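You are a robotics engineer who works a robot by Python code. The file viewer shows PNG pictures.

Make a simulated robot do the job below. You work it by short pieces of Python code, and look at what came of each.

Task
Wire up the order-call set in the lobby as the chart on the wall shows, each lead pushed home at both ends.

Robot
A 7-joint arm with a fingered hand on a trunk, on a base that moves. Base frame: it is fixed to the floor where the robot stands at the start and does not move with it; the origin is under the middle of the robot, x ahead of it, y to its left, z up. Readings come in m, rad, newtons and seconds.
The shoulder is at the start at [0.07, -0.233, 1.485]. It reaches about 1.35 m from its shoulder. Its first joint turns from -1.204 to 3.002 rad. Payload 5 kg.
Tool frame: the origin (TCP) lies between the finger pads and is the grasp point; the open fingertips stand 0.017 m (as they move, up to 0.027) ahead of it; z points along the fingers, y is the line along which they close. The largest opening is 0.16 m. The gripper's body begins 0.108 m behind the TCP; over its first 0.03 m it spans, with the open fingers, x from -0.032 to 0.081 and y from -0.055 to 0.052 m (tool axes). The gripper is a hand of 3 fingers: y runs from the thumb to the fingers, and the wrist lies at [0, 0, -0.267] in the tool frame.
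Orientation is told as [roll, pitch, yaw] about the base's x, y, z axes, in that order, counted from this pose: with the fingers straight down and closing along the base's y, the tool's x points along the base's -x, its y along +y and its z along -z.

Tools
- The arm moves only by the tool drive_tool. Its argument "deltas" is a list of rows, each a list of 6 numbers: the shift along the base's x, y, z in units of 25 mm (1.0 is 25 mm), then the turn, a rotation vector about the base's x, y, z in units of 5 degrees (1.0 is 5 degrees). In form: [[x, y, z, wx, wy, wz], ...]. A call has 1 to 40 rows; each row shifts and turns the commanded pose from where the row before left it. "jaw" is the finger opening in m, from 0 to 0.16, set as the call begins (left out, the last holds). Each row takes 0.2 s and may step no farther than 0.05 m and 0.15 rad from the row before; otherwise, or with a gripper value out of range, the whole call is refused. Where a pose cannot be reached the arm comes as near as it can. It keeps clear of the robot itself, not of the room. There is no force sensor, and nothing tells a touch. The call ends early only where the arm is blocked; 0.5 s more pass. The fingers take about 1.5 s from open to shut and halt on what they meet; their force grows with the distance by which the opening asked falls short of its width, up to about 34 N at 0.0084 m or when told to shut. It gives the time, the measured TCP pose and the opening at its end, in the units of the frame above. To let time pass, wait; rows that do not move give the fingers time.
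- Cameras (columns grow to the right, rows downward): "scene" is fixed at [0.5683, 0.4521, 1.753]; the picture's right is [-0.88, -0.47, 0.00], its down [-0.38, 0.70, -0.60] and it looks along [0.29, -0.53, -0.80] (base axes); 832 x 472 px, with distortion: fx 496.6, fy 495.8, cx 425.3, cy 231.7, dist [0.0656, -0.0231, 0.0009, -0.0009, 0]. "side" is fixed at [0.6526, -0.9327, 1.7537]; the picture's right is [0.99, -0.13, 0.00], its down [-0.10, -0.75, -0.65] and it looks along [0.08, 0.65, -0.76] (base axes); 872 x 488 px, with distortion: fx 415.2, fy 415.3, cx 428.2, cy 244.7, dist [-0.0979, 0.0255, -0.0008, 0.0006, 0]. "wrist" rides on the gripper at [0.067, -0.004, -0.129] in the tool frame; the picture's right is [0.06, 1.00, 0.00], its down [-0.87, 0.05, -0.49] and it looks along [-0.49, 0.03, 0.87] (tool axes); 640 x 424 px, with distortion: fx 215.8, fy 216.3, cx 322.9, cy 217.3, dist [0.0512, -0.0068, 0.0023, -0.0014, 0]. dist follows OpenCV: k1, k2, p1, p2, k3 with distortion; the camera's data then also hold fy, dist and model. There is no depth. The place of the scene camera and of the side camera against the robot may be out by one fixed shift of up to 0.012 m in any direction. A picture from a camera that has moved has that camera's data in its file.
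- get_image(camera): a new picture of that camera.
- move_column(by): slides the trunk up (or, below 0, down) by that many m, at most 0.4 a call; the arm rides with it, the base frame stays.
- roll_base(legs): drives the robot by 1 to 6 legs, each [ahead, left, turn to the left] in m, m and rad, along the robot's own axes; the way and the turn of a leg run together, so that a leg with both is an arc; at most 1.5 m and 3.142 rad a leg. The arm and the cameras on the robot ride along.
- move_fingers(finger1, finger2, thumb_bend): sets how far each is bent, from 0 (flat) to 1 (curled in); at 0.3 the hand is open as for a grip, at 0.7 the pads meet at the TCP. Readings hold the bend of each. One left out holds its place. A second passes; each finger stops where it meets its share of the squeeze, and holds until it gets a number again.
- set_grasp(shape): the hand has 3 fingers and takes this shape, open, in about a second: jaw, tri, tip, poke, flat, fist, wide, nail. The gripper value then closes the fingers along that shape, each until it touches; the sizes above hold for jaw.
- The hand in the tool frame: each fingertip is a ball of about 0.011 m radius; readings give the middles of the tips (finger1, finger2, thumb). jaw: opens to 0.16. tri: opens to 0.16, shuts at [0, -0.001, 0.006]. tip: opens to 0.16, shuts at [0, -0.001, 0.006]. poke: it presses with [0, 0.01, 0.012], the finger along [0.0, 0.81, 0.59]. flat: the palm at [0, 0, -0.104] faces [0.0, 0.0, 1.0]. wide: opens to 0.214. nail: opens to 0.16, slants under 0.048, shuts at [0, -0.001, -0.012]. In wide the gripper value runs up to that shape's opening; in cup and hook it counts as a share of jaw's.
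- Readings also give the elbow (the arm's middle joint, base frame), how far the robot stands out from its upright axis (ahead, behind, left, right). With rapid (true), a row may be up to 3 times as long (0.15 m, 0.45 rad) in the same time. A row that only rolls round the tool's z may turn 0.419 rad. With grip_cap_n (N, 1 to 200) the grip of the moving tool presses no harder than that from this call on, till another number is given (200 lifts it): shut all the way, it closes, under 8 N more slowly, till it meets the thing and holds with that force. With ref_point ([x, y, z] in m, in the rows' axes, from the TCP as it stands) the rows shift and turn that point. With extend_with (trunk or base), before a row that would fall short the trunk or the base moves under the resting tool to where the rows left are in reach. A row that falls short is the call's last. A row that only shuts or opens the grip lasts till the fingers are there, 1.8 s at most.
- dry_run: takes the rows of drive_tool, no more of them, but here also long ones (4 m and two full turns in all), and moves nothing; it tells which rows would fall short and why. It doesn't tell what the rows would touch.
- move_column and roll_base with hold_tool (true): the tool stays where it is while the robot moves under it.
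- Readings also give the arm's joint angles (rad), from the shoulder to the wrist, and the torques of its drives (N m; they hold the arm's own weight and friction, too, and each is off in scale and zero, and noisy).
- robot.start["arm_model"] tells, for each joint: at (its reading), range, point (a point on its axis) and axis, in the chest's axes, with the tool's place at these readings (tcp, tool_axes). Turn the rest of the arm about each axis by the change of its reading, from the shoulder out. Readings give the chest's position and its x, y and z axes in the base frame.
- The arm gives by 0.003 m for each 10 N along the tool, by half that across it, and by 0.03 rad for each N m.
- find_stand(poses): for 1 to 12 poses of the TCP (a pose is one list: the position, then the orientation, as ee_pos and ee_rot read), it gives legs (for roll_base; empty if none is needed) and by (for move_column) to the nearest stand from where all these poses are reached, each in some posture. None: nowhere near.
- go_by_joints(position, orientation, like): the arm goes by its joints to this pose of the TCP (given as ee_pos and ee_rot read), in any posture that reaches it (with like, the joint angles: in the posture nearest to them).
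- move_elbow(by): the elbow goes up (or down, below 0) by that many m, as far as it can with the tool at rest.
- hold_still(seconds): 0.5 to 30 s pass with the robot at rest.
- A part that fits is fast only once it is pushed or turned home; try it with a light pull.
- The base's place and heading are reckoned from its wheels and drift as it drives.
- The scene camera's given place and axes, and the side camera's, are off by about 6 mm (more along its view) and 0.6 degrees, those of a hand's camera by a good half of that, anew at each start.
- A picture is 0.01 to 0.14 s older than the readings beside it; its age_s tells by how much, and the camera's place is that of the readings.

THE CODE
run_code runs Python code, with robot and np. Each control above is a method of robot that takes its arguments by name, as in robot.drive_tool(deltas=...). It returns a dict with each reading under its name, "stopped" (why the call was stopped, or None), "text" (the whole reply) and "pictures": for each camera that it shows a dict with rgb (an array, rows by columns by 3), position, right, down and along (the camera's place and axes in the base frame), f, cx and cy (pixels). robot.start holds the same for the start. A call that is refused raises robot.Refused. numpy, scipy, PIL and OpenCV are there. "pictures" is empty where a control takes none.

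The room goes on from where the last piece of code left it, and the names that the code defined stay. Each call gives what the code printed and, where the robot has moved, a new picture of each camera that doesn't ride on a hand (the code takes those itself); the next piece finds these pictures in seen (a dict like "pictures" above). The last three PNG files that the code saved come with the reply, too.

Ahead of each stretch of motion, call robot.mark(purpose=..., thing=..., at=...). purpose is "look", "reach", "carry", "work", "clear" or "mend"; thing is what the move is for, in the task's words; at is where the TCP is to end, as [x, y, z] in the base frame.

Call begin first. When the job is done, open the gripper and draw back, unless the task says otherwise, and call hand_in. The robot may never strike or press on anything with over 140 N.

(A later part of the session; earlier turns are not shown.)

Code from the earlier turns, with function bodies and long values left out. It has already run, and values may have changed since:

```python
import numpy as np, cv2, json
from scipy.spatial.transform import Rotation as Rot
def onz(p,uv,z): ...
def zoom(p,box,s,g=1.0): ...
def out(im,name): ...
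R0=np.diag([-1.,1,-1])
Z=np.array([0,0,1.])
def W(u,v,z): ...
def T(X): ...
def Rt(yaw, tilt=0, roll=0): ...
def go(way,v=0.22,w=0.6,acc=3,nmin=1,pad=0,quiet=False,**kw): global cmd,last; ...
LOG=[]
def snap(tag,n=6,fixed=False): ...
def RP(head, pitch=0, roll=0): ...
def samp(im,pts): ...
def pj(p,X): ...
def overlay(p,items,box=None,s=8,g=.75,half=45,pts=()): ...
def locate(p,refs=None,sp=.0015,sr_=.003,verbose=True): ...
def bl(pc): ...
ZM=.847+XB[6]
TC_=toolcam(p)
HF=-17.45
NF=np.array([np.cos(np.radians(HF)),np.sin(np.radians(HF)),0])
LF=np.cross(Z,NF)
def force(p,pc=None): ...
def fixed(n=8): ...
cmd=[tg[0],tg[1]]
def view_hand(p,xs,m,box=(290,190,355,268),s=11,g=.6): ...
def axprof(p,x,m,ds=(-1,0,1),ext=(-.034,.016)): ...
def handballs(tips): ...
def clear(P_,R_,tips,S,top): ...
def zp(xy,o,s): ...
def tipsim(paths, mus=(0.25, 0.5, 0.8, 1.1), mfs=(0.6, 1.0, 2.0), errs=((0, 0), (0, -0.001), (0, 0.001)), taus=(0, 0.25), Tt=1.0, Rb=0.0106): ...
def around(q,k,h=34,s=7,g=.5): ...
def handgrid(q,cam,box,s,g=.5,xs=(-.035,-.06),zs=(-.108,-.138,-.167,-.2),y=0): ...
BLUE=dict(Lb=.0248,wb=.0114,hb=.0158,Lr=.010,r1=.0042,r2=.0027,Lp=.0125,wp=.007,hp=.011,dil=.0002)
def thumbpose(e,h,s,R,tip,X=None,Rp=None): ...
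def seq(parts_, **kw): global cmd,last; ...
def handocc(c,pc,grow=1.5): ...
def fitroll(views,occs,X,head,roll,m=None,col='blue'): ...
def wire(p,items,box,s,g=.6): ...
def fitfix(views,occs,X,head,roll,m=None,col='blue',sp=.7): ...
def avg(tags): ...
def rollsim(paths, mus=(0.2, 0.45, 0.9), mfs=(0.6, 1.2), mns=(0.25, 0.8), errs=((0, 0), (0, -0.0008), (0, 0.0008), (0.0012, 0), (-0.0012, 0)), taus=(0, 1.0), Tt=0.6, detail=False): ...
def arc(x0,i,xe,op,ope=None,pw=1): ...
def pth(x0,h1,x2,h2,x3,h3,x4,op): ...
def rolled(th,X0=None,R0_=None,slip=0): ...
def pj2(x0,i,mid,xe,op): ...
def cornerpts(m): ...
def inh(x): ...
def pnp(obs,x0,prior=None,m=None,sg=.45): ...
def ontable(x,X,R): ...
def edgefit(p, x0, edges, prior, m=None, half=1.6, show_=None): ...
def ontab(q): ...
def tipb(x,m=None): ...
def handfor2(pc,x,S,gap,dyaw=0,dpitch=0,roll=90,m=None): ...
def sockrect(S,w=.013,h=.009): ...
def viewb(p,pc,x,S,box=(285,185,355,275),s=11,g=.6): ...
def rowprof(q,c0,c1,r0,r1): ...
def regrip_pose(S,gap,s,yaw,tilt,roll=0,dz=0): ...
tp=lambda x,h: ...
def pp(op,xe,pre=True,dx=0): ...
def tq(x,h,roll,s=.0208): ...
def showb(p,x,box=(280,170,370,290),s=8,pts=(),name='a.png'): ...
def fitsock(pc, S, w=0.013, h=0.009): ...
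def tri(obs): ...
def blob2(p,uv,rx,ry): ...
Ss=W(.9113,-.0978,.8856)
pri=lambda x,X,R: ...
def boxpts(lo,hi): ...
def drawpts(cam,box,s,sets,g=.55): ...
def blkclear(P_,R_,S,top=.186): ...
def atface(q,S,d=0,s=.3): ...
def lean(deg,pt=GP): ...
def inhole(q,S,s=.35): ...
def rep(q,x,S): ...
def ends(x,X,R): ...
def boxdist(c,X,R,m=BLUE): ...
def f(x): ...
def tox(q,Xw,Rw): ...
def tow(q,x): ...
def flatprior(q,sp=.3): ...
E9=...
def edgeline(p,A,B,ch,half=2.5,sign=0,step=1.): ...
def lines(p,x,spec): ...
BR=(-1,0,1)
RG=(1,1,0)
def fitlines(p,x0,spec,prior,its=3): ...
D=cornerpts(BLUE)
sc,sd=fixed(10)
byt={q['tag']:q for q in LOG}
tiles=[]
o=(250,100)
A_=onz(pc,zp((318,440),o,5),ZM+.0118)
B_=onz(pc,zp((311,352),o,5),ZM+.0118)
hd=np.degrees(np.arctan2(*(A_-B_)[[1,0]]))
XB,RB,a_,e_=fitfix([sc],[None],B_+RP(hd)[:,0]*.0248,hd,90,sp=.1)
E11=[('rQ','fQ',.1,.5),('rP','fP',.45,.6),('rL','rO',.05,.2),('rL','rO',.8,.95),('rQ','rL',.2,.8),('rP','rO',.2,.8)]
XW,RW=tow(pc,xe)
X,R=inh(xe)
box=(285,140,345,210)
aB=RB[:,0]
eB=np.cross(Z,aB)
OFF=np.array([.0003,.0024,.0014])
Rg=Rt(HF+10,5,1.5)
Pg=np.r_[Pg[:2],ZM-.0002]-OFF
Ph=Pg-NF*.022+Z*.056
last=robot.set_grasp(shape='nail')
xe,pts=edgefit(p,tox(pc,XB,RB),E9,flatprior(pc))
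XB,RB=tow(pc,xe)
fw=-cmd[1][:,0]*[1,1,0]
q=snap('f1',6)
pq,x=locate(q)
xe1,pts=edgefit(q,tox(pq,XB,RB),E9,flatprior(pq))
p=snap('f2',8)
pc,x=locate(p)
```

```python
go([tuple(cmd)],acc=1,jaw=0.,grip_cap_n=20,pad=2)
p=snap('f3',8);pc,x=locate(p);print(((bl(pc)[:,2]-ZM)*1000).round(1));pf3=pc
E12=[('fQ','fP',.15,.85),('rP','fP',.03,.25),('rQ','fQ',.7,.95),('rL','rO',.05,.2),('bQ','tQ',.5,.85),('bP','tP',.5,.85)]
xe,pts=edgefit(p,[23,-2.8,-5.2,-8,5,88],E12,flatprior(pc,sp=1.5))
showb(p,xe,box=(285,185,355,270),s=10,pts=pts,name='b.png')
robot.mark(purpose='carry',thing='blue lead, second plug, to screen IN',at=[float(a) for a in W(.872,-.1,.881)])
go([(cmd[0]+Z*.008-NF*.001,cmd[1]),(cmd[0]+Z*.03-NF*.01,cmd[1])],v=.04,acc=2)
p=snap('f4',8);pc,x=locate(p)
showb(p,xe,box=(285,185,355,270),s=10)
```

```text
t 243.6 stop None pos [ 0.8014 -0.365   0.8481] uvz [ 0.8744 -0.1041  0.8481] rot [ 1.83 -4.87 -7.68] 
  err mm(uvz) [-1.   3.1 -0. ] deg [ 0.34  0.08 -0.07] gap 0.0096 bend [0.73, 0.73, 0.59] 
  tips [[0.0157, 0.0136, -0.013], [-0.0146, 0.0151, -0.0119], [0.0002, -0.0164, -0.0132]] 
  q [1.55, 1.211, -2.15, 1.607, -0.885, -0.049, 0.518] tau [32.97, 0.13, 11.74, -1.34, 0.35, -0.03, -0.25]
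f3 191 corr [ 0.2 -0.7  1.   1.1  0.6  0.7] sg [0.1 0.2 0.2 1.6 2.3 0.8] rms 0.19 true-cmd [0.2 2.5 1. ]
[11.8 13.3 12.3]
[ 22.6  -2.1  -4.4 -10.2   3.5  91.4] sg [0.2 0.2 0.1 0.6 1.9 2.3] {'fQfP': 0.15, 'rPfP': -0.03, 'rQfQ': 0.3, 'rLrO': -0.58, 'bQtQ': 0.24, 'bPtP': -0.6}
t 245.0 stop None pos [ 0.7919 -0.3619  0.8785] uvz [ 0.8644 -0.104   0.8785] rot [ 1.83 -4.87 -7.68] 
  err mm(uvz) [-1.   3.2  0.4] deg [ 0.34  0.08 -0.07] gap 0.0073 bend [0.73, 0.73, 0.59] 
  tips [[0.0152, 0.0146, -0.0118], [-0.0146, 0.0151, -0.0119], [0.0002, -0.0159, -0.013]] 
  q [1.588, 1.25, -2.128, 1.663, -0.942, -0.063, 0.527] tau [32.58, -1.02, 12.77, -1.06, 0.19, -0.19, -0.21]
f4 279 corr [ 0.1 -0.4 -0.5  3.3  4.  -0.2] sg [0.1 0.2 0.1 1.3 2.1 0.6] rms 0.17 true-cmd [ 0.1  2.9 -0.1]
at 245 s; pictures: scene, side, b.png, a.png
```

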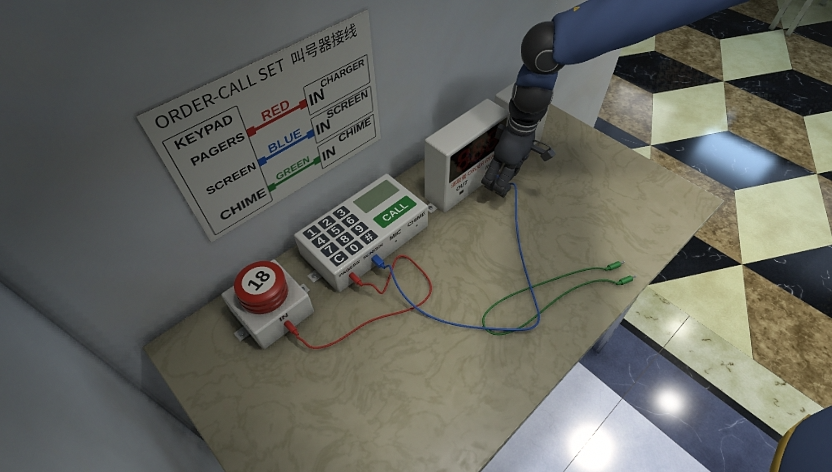

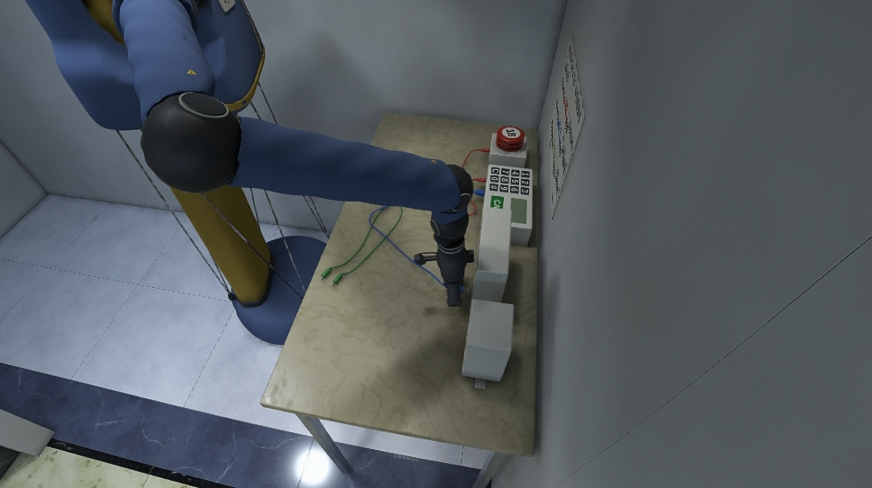

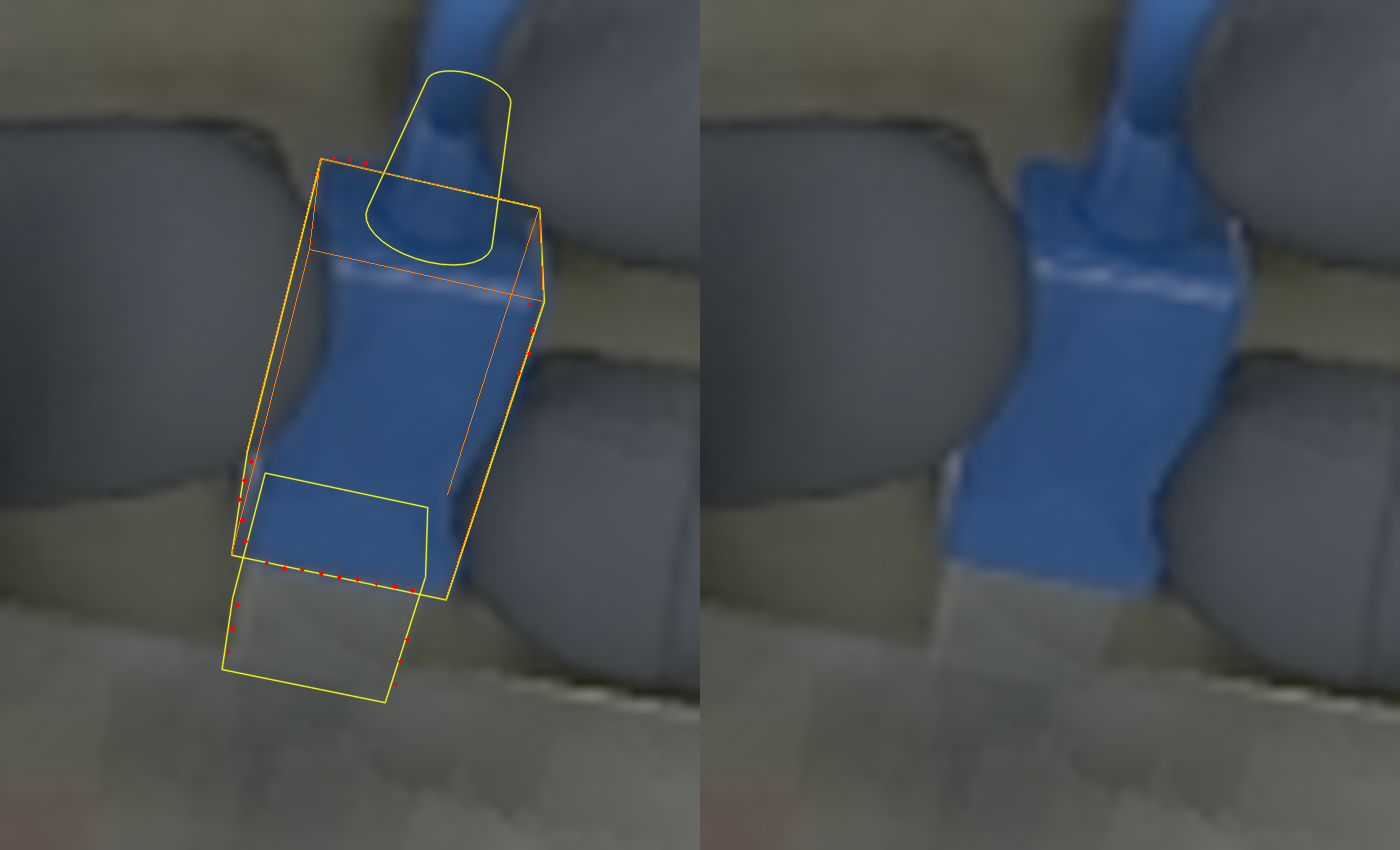

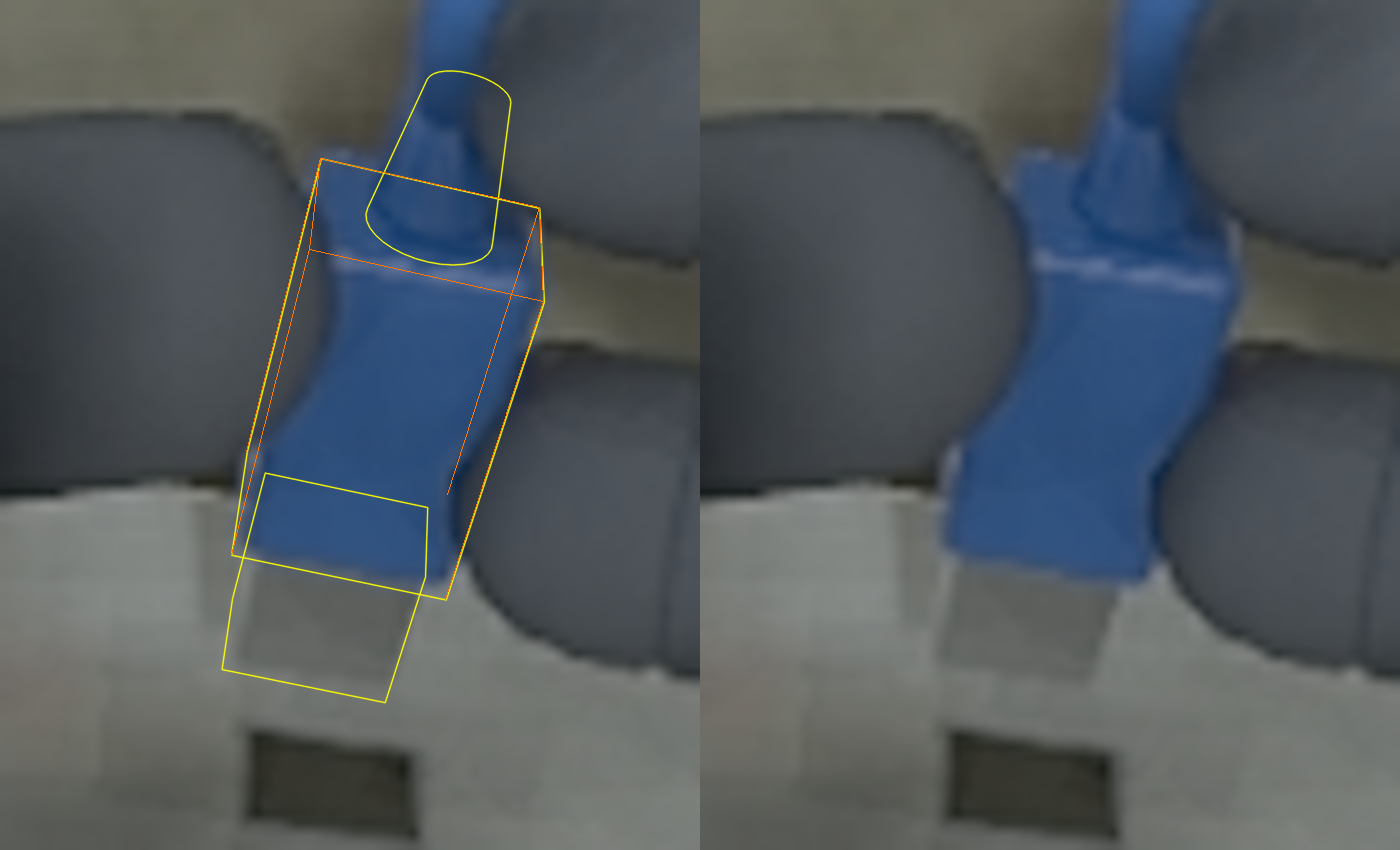

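```python
byt={q['tag']:q for q in LOG}
SPn=[('fQ','fP',.2,.8,RG),('fQ','fP',.2,.8,BR),('tQ','tP',.15,.85,RG),('rP','fP',.05,.25,BR),('rQ','fQ',.75,.95,BR),('bP','tP',.4,.85,RG),('bQ','tQ',.4,.85,RG),('rL','rO',.08,.22,BR)]
print('f1');lines(byt['f1'],xe1,SPn)
print('f0');lines(byt['f0'],np.array([21.8,3.3,8.7,10.2,4.8,88.8]),SPn)
SP3=[('fQ','fP',.2,.8,RG,0,.35,.3),('fQ','fP',.2,.8,BR,0,.45,.4),('rP','fP',.05,.25,BR,0,-.3,.4),('rQ','fQ',.75,.95,BR,0,.2,.5),('bP','tP',.4,.85,RG,0,-.1,.4),('bQ','tQ',.4,.85,RG,0,.1,.4),('rL','rO',.08,.22,BR,0,-.5,.4)]
def flat2(q):
    def f(x):
        Xw,Rw=tow(q,x);return [(Xw[2]-ZM-.0059)/.0001,np.degrees(Rw[2,0])/.3]
    return f
print('on table');xt,pts=fitlines(byt['f3'],[22.6,-2.1,-4.4,-9.5,5,87],SP3,flat2(pf3))
print('lifted');xe,pts=fitlines(p,xt+[0,0,1.2,0,0,-2],SP3+[('tQ','tP',.15,.85,RG,0,-.2,.4)],lambda x:[(x[0]-xt[0])/.1,(x[4]-xt[4]-.5)/.5])
showb(p,xe,box=(295,190,350,260),s=12,pts=pts,name='b.png')
sx=fitsock(pc,Ss);print(sx)
viewb(p,pc,xe,Ss,box=(290,190,350,275),s=11)
```

```text
f1
   fQ fP dang 0.8 off 0.48 sd 0.06 13
   fQ fP dang 0.3 off 0.37 sd 0.03 13
   tQ tP dang 3.9 off -0.48 sd 0.33 12
   rP fP dang 1.9 off -0.33 sd 0.02 7
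   rQ fQ dang 0.4 off -0.07 sd 0.02 7
   bP tP dang 4.6 off -0.25 sd 0.17 6
   bQ tQ dang -0.8 off 0.12 sd 0.09 6
   rL rO dang -5.3 off -0.44 sd 0.01 4
f0
   fQ fP dang 0.1 off 0.28 sd 0.08 12
   fQ fP dang 0.2 off 0.12 sd 0.02 12
   tQ tP dang -0.9 off 0.1 sd 0.33 11
   rP fP dang -1.1 off -0.1 sd 0.01 6
   rQ fQ dang 0.1 off 0.08 sd 0.02 6
   bP tP dang 1.9 off -0.11 sd 0.04 6
   bQ tQ dang -1.0 off 0.17 sd 0.06 6
   rL rO dang -5.3 off -0.63 sd 0.01 3
on table
[ 22.3  -2.1  -4.4 -10.    4.4  89. ] sg [0.1 0.1 0.1 0.3 0.3 1.3] {'fQfP': -0.1, 'rPfP': 0.05, 'rQfQ': -0.29, 'bPtP': -0.35, 'bQtQ': 0.5, 'rLrO': 0.02}
lifted
[22.3 -1.8 -3.7 -8.7  4.3 90. ] sg [0.1 0.1 0.1 0.3 0.4 1.2] {'fQfP': -0.14, 'rPfP': 0.04, 'rQfQ': -0.06, 'bPtP': 0.2, 'bQtQ': -0.2, 'rLrO': -0.02, 'tQtP': 0.13}
[-0.2052 -0.3998 13.371   9.5261]
tip - socket (n,l,z) mm [-12.73  -4.31  -2.21] yaw,pitch down,roll [ 1.3  0.1 92.7]
at 245 s; pictures: b.png, a.png
```

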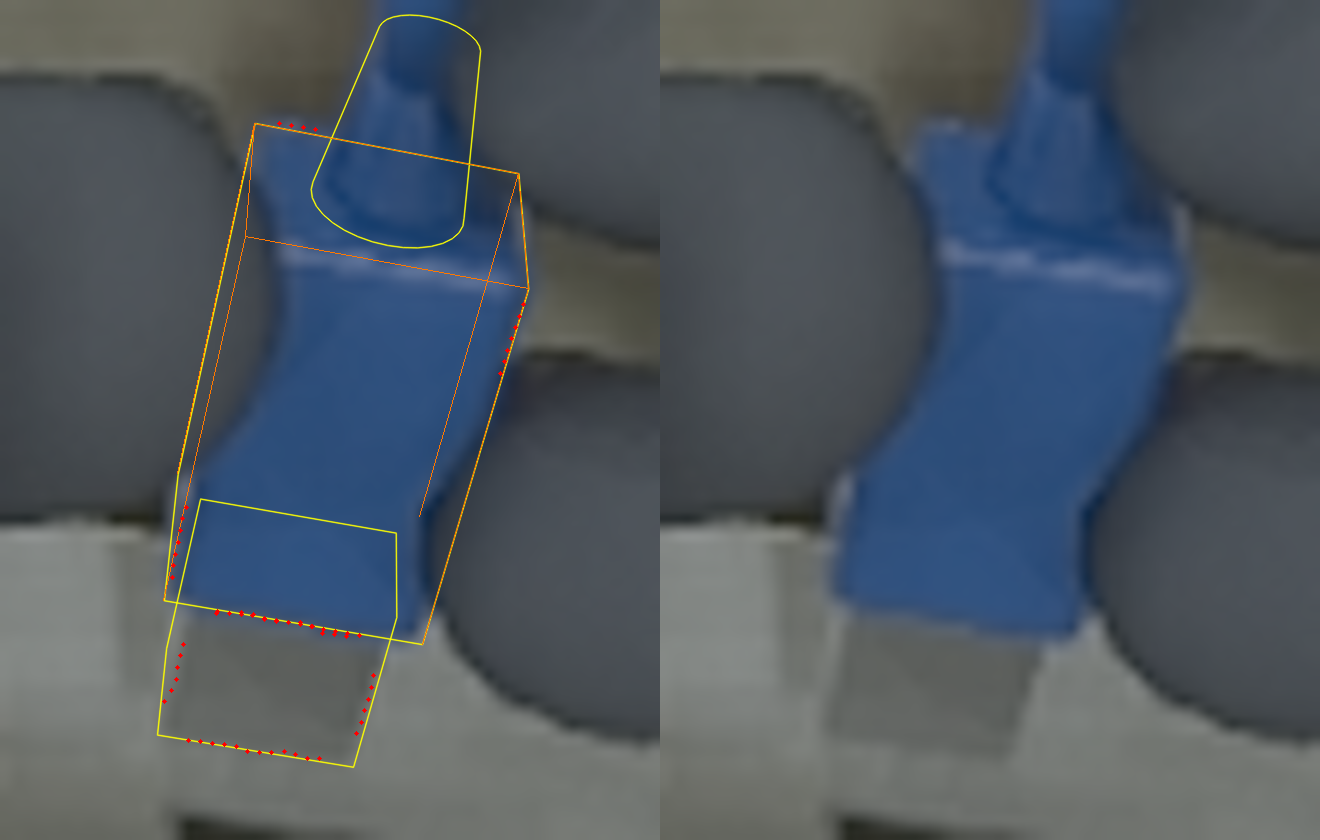

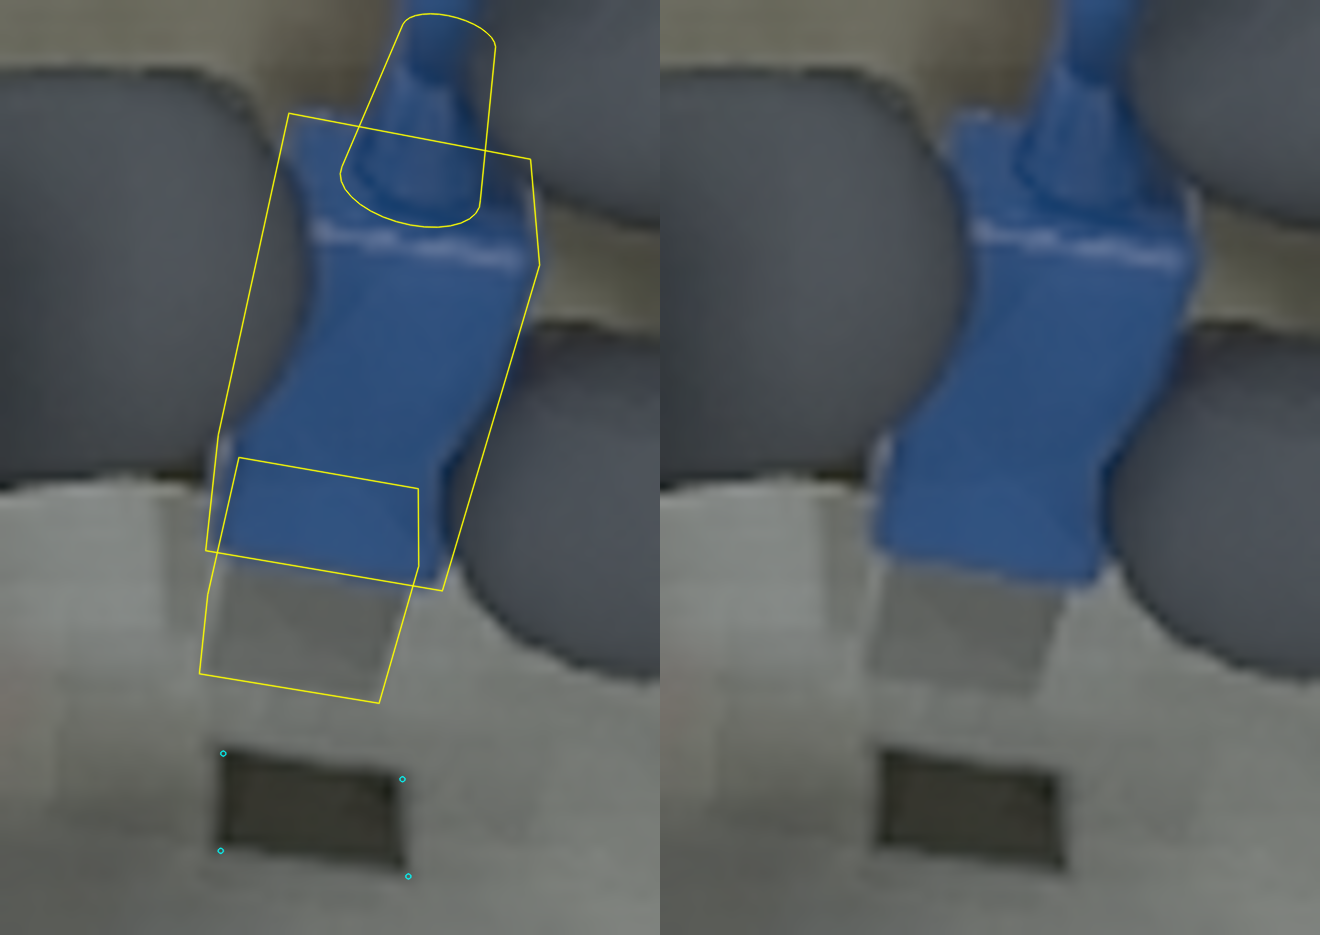

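```python
def ridge(p,A,B,half=2.):
    L=np.linalg.norm(B-A);d=(B-A)/L;n=np.array([-d[1],d[0]]);ds=np.arange(-half,half+.01,.1);e=[];s=np.arange(0,L,1.)
    for t in s:
        pr=samp(p['f32'],A+d*t+ds[:,None]*n)@np.array([1.,1,0]);w_=np.clip(pr-(pr.max()+pr.min())/2,0,None);e.append(w_@ds/w_.sum())
    return np.degrees(np.arctan(np.polyfit(s,e,1)[0])).round(1),np.mean(e).round(2)
def slopes(q,x):
    X,R=inh(x);P=lambda k:pj(TC_,X+R@D[k]);A,B=P('rQ'),P('rP');n=np.array([0,1.])
    print('  rear highlight',ridge(q,A+(B-A)*.2+n,A+(B-A)*.85+n))
    lines(q,x,[('fQ','fP',.12,.82,RG),('fQ','fP',.12,.82,BR),('tQ','tP',.15,.85,RG),('bP','tP',.35,.9,RG),('bQ','tQ',.35,.9,RG),('rP','fP',.05,.25,BR),('rQ','fQ',.75,.95,BR)])
print('f1');slopes(byt['f1'],xe1)
print('f0');slopes(byt['f0'],np.array([21.8,3.3,8.7,10.2,4.8,88.8]))
xe=np.array([22.3,-2.15,-3.6,-8.9,4.5,86.])
print('now');slopes(p,xe)
showb(p,xe,box=(295,190,350,260),s=12)
```

```text
f1
  rear highlight (np.float64(-2.3), np.float64(-0.24))
   fQ fP dang 0.7 off 0.49 sd 0.06 16
   fQ fP dang 0.4 off 0.37 sd 0.02 16
   tQ tP dang 3.9 off -0.48 sd 0.33 12
   bP tP dang 4.2 off -0.28 sd 0.16 8
   bQ tQ dang 2.6 off 0.22 sd 0.24 8
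   rP fP dang 1.9 off -0.33 sd 0.02 7
   rQ fQ dang 0.4 off -0.07 sd 0.02 7
f0
  rear highlight (np.float64(-1.3), np.float64(-0.6))
   fQ fP dang 0.4 off 0.27 sd 0.09 14
   fQ fP dang 0.1 off 0.12 sd 0.02 14
   tQ tP dang -0.9 off 0.1 sd 0.33 11
   bP tP dang 1.1 off -0.1 sd 0.06 7
   bQ tQ dang 0.2 off 0.16 sd 0.08 7
   rP fP dang -1.1 off -0.1 sd 0.01 6
   rQ fQ dang 0.1 off 0.08 sd 0.02 6
now
  rear highlight (np.float64(-0.2), np.float64(-0.51))
   fQ fP dang 2.8 off 0.36 sd 0.2 15
   fQ fP dang 2.4 off 0.32 sd 0.06 15
   tQ tP dang 1.5 off -0.02 sd 0.11 12
   bP tP dang 0.9 off -0.2 sd 0.09 8
   bQ tQ dang 3.7 off -0.09 sd 0.12 8
   rP fP dang 2.3 off -0.24 sd 0.04 7
   rQ fQ dang -3.1 off 0.35 sd 0.05 7
at 245 s; pictures: a.png
```

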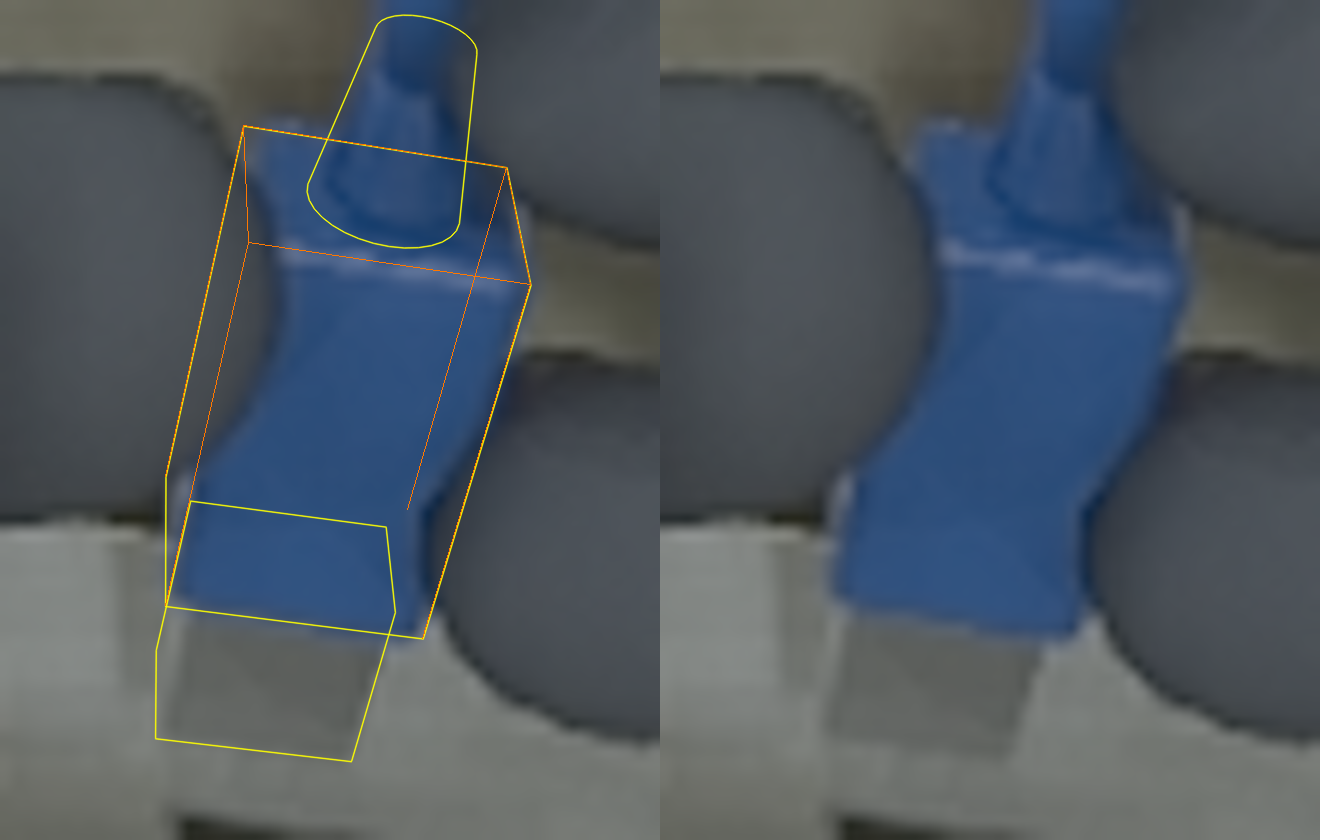

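```python
xe=np.array([22.3,-1.9,-3.6,-8.8,4.4,89.2])
Sl=Ss+LF*sx[0]/1000+Z*sx[1]/1000
P_,R_=handfor2(pc,xe,Sl,.0022,-.7,2.)
print(Rot.from_matrix(R_@R0.T).as_euler('ZXY',degrees=True))
go([(P_,R_)],v=.02,w=.1,acc=2)
p=snap('f5',8);pc,x=locate(p);tau0=np.array(last['joint torques'])
viewb(p,pc,xe,Ss,box=(290,195,350,270),s=12)
print(p['f32'][246:262,302:332].mean(2).round(0).astype(int))
```

```text
[-9.2996 -0.661  -6.8405]
t 246.1 stop None pos [ 0.8034 -0.3598  0.8786] uvz [ 0.8748 -0.0985  0.8786] rot [-0.57 -6.42 -9.28] 
  err mm(uvz) [-1.3  3.5 -0.2] deg [ 0.16  0.4  -0.05] gap 0.0073 bend [0.73, 0.73, 0.59] 
  tips [[0.0152, 0.0146, -0.0118], [-0.0146, 0.0151, -0.0119], [0.0002, -0.0159, -0.013]] 
  q [1.583, 1.232, -2.122, 1.674, -0.946, -0.127, 0.579] tau [33.96, -0.5, 12.57, -1.36, 0.21, 0.15, -0.3]
f5 260 corr [ 0.4 -0.7  0.5  2.5  1.8  0.4] sg [0.1 0.2 0.1 1.5 2.5 0.7] rms 0.15 true-cmd [0.2 3.  0.3]
tip - socket (n,l,z) mm [-2.12 -0.   -0.02] yaw,pitch down,roll [-0.6 -1.9 89.7]
[[48 48 47 51 42 10 29 47 37 37 36 37 37 37 35 35 36 36 36 36 37 37 37 36 56 64 61 61 63 65]
 [43 44 43 45 41  6 32 44 37 36 37 37 39 41 39 37 34 34 36 35 35 36 36 36 51 60 58 59 63 64]
 [43 41 42 42 37  5 34 40 38 37 38 38 38 38 39 38 36 35 35 35 36 37 37 41 50 54 54 55 58 60]
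 [41 39 40 39 36  5 36 40 36 35 35 36 36 35 36 36 35 35 34 33 33 34 34 44 50 49 49 52 55 56]
 [37 34 34 33 31  8 45 41 38 36 36 36 36 36 36 36 36 35 36 35 31 30 30 43 47 46 46 50 54 56]
 [33 31 33 29 24  2 16 25 27 28 31 32 34 36 37 36 35 35 35 35 35 36 32 36 43 45 45 46 51 53]
 [33 30 34 30 21  4  4  3  3  3  8 10 16 17 19 22 24 34 34 35 36 36 31 37 44 44 44 45 50 52]
 [32 31 31 28 23 13  6  3  3  3  3  3  2  2  2  2  3  9  9 10 18 21 25 35 41 42 44 47 48 50]
 [31 30 30 27 26 23 27 23 18 14  9  5  3  2  2  2  2  1  2  3  6 10 20 32 35 37 39 44 46 49]
 [30 30 30 29 28 28 28 22 17 15 16 15 13 10  8  6  5  5  7  7  8 11 20 29 33 34 38 41 42 45]
 [30 30 30 28 28 28 26 20 19 18 18 16 13 12 10 10 13 15 18 17 17 16 22 27 31 32 35 37 40 42]
 [31 31 32 30 29 28 24 21 21 20 20 19 17 16 17 18 20 21 20 21 24 25 27 29 31 32 34 36 38 41]
 [31 33 33 30 28 27 24 22 22 21 20 19 20 20 19 20 21 27 24 24 24 25 27 29 31 32 33 35 38 39]
 [31 32 33 31 29 29 28 23 22 21 21 24 25 25 25 25 26 27 26 25 23 23 26 28 29 30 31 32 32 34]
 [32 33 34 32 30 29 30 28 24 22 23 26 26 26 26 26 26 27 28 28 25 25 27 28 28 30 30 30 33 35]
 [33 35 35 34 32 31 30 28 25 23 24 27 27 28 27 27 28 28 29 31 29 26 27 28 28 30 30 31 36 37]]
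at 246 s; pictures: scene, side, a.png
```

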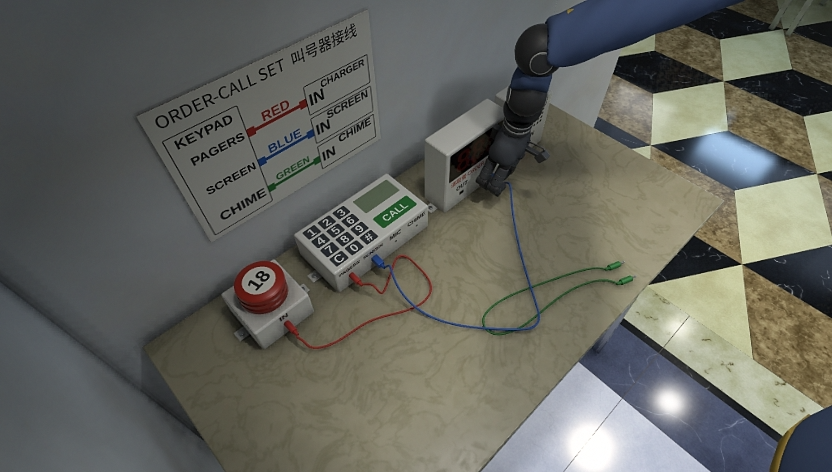

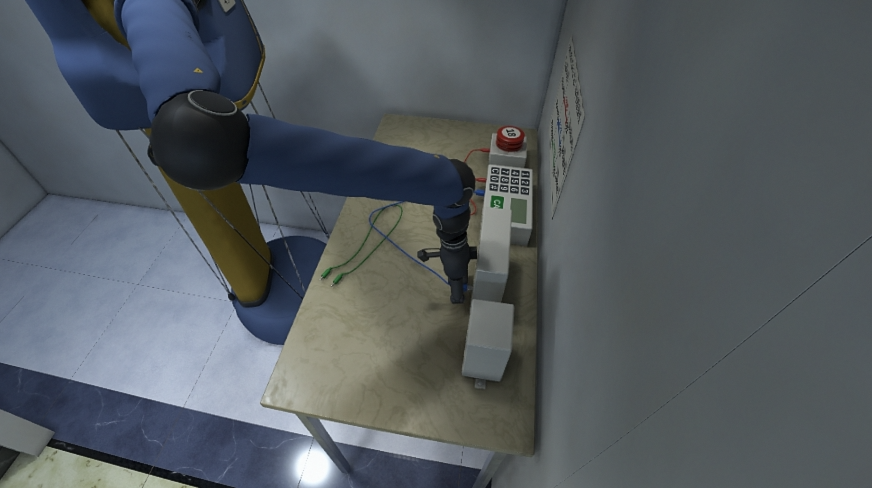

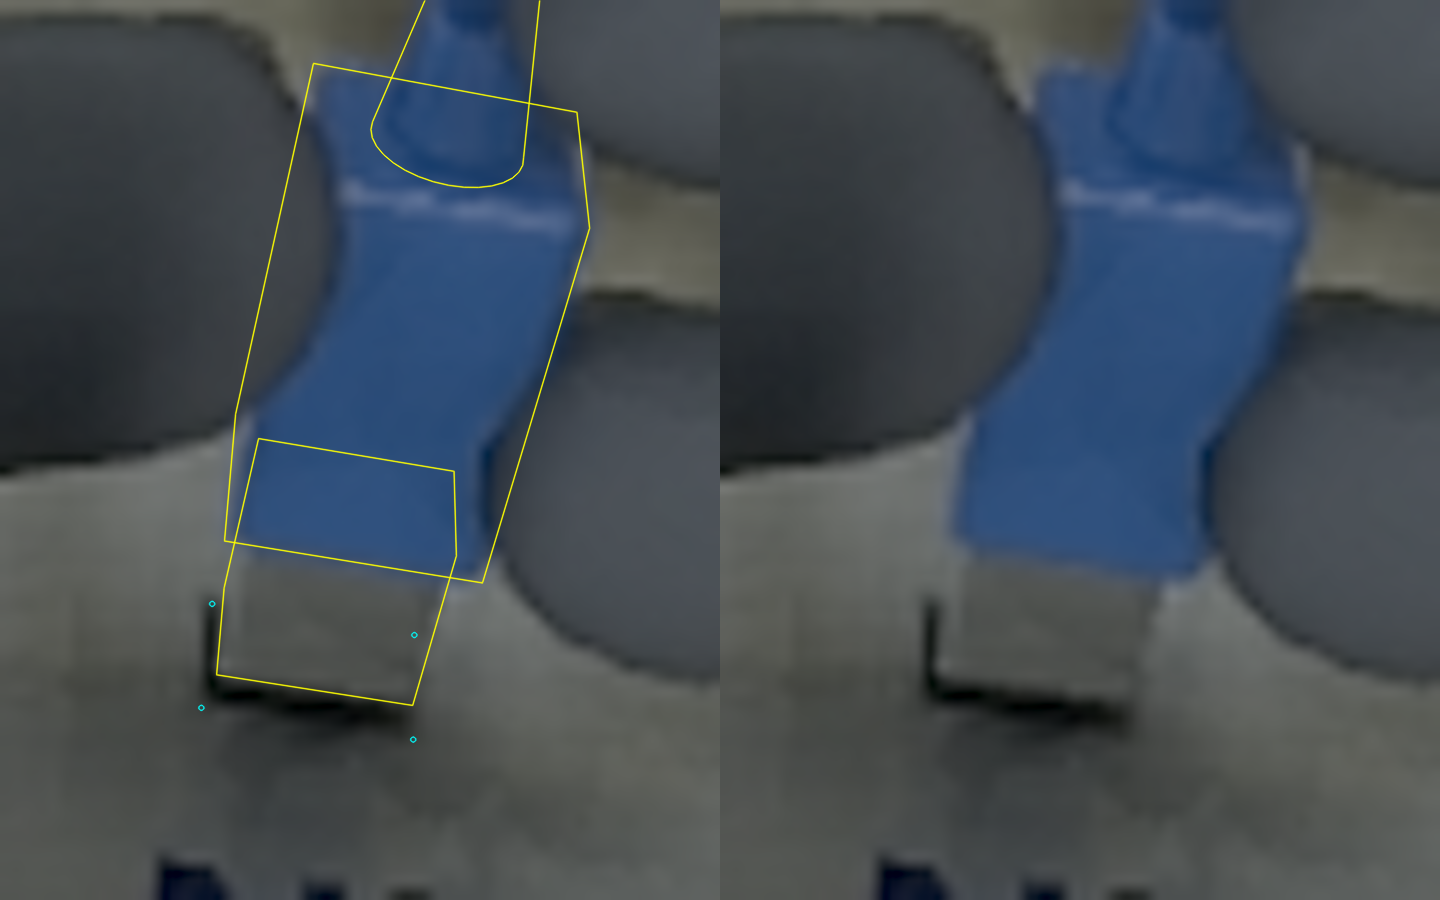

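```python
robot.mark(purpose='work',thing='blue lead, second plug, into screen IN',at=[float(a) for a in cmd[0]+NF*.009])
go([(cmd[0]+NF*.005,cmd[1])],v=.007,acc=1)
p=snap('f6',8);pc,x=locate(p);print((np.array(last['joint torques'])-tau0).round(2))
viewb(p,pc,xe,Ss,box=(290,195,350,270),s=12)
print(p['f32'][241:257,302:332].mean(2).round(0).astype(int))
```

```text
t 247.4 stop None pos [ 0.8085 -0.361   0.878 ] uvz [ 0.88   -0.0981  0.878 ] rot [-0.69 -6.59 -9.22] 
  err mm(uvz) [-1.1  3.9 -0.8] deg [ 0.02  0.25 -0.01] gap 0.007 bend [0.73, 0.73, 0.59] 
  tips [[0.0152, 0.0131, -0.0124], [-0.015, 0.0146, -0.0112], [0.0002, -0.0159, -0.013]] 
  q [1.588, 1.223, -2.131, 1.663, -0.939, -0.12, 0.578] tau [35.21, -0.6, 14.23, -1.91, 1.0, -0.82, -0.23]
f6 255 corr [-0.5 -1.1  0.3  2.   1.6  0.5] sg [0.1 0.2 0.1 1.5 2.6 0.7] rms 0.15 true-cmd [-0.4  2.9 -0.5]
[ 1.25 -0.1   1.66 -0.55  0.79 -0.97  0.07]
tip - socket (n,l,z) mm [ 2.29 -0.26 -0.75] yaw,pitch down,roll [-0.6 -2.1 89.6]
[[51 52 51 53 53 51 38 41 60 44 41 40 40 40 41 40 38 39 38 38 39 40 40 41 41 42 42 37 33 32]
 [52 52 51 54 54 48 32 32 51 38 39 37 36 36 38 38 39 40 40 42 40 42 38 38 37 36 37 35 46 42]
 [47 49 49 50 51 44 34 40 48 36 36 34 33 33 33 34 35 36 36 36 38 38 36 36 36 48 56 57 56 51]
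 [44 45 44 46 47 38 33 40 42 34 35 34 31 30 31 32 32 33 32 33 35 35 33 32 32 55 57 55 55 62]
 [42 43 43 45 47 37 27 37 37 33 33 33 33 28 28 29 30 30 30 31 32 32 31 29 30 53 53 52 54 57]
 [39 40 41 41 42 34 22 30 32 30 31 32 32 32 27 28 29 29 29 29 30 31 30 26 30 52 51 52 53 56]
 [38 39 40 40 41 31 18 34 33 32 33 32 35 36 34 31 30 30 30 31 32 31 30 30 35 50 49 50 53 54]
 [36 38 39 39 38 33 14 34 35 34 33 34 35 36 36 34 32 28 28 29 29 30 30 30 34 49 48 48 49 51]
 [36 37 38 38 34 34 13 30 33 34 33 34 34 35 35 34 32 31 30 26 26 28 28 25 33 48 46 47 48 50]
 [35 35 36 35 32 31 28 22 12 14 15 24 29 30 34 34 31 32 33 33 28 27 27 24 32 46 45 45 47 49]
 [33 34 35 34 36 35 30 28 24 26 23 21 17 12 11 14 13 20 21 23 24 24 24 20 31 45 45 45 49 50]
 [33 34 36 36 36 35 34 30 27 26 25 24 24 23 23 23 22 20 16 15 18 18 19 22 31 44 44 45 49 51]
 [33 34 33 35 34 33 33 30 27 27 25 25 27 26 27 27 28 26 27 29 29 29 28 28 27 41 42 42 45 47]
 [32 33 31 31 33 32 32 29 27 27 25 25 25 26 26 26 27 25 26 28 29 31 33 37 37 41 40 41 44 45]
 [32 33 32 32 32 32 31 28 26 26 25 25 24 25 25 26 26 25 26 28 28 30 33 36 37 38 40 41 42 43]
 [33 33 33 34 33 31 31 28 26 25 24 23 24 24 25 26 24 23 24 26 27 28 30 33 34 36 37 39 39 40]]
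at 247 s; pictures: scene, side, a.png
```

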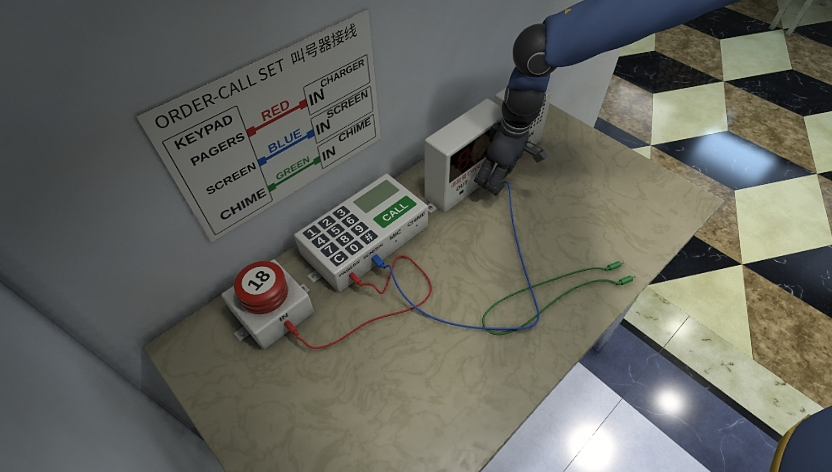

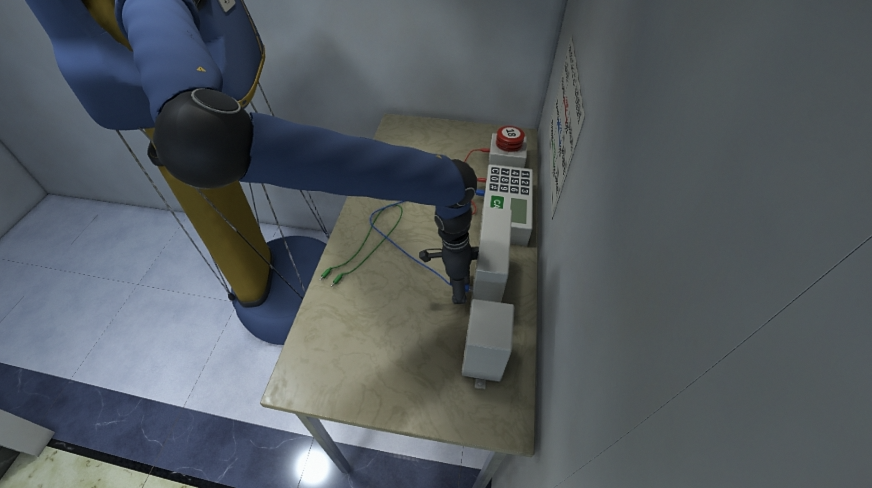

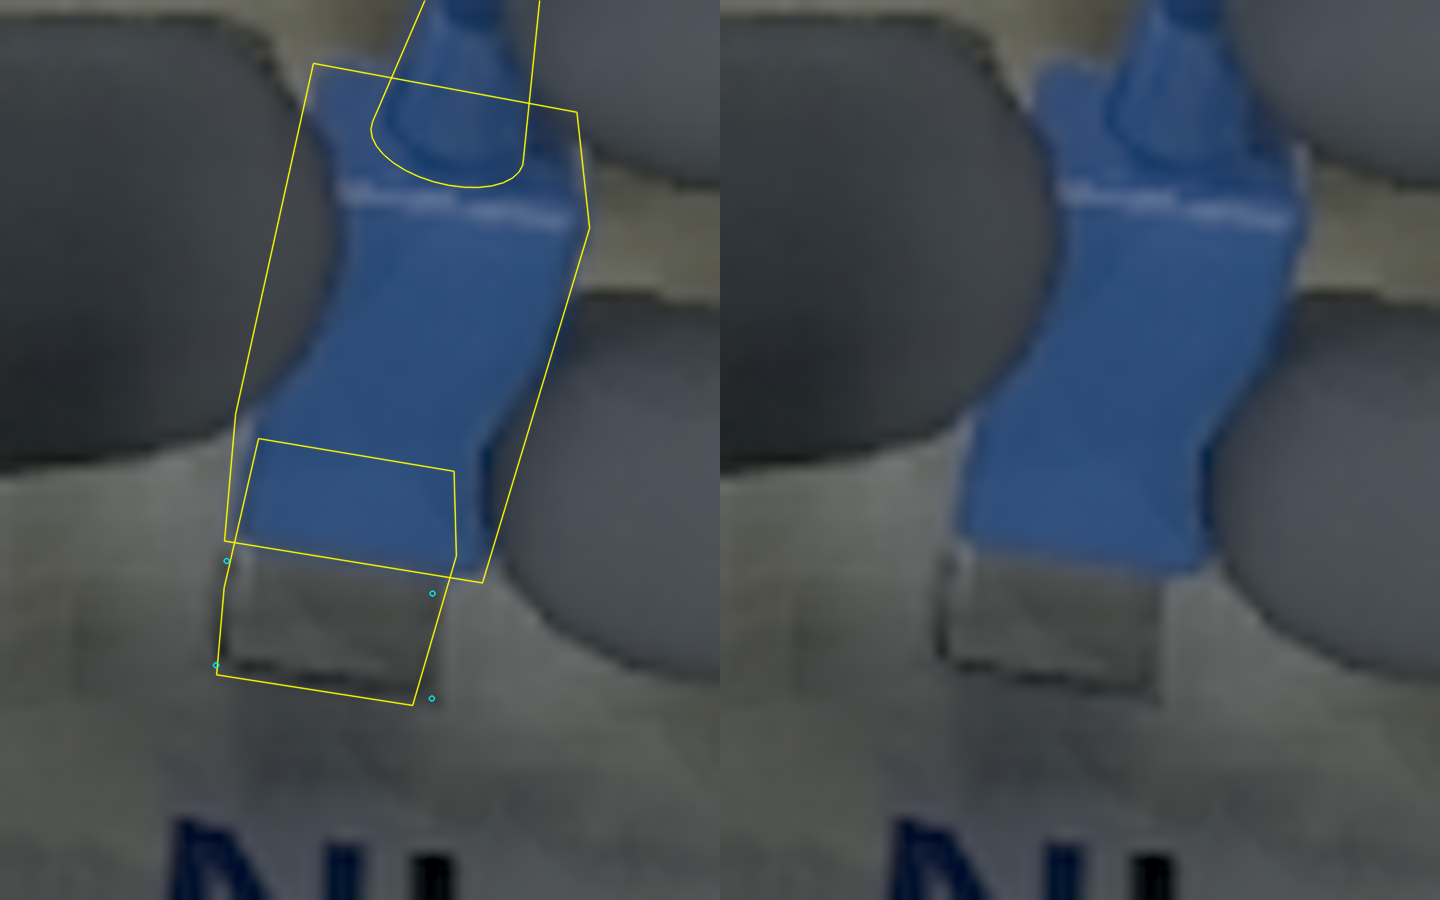

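```python
go([(cmd[0]+NF*.0052+Z*.0004,cmd[1])],v=.007,acc=1)
p=snap('f7',8);pc,x=locate(p);print((np.array(last['joint torques'])-tau0).round(2))
viewb(p,pc,xe,Ss,box=(290,195,350,270),s=12)
sc,sd=fixed(8);out(np.hstack([zoom(sd,(430,225,510,315),8,.55),zoom(sc,(470,110,550,200),8,.55)]),'b.png')
```

```text
t 248.6 stop None pos [ 0.812  -0.363   0.8792] uvz [ 0.8839 -0.0989  0.8792] rot [-0.57 -6.36 -9.4 ] 
  err mm(uvz) [-2.4  3.  -0. ] deg [ 0.17  0.46 -0.17] gap 0.0067 bend [0.74, 0.73, 0.59] 
  tips [[0.0152, 0.0131, -0.0124], [-0.015, 0.0146, -0.0112], [0.0, -0.0147, -0.0124]] 
  q [1.587, 1.218, -2.128, 1.653, -0.942, -0.115, 0.576] tau [37.21, -2.55, 15.42, -2.57, 1.82, -0.8, -0.25]
f7 251 corr [-0.2 -0.4 -0.4  0.4  0.5  3. ] sg [0.1 0.2 0.1 1.3 2.1 0.7] rms 0.14 true-cmd [-1.6  3.2 -0.4]
[ 3.25 -2.05  2.85 -1.21  1.61 -0.95  0.05]
tip - socket (n,l,z) mm [ 6.35 -0.36 -0.32] yaw,pitch down,roll [-0.6 -1.9 89.6]
at 249 s; pictures: scene, side, a.png, b.png
```

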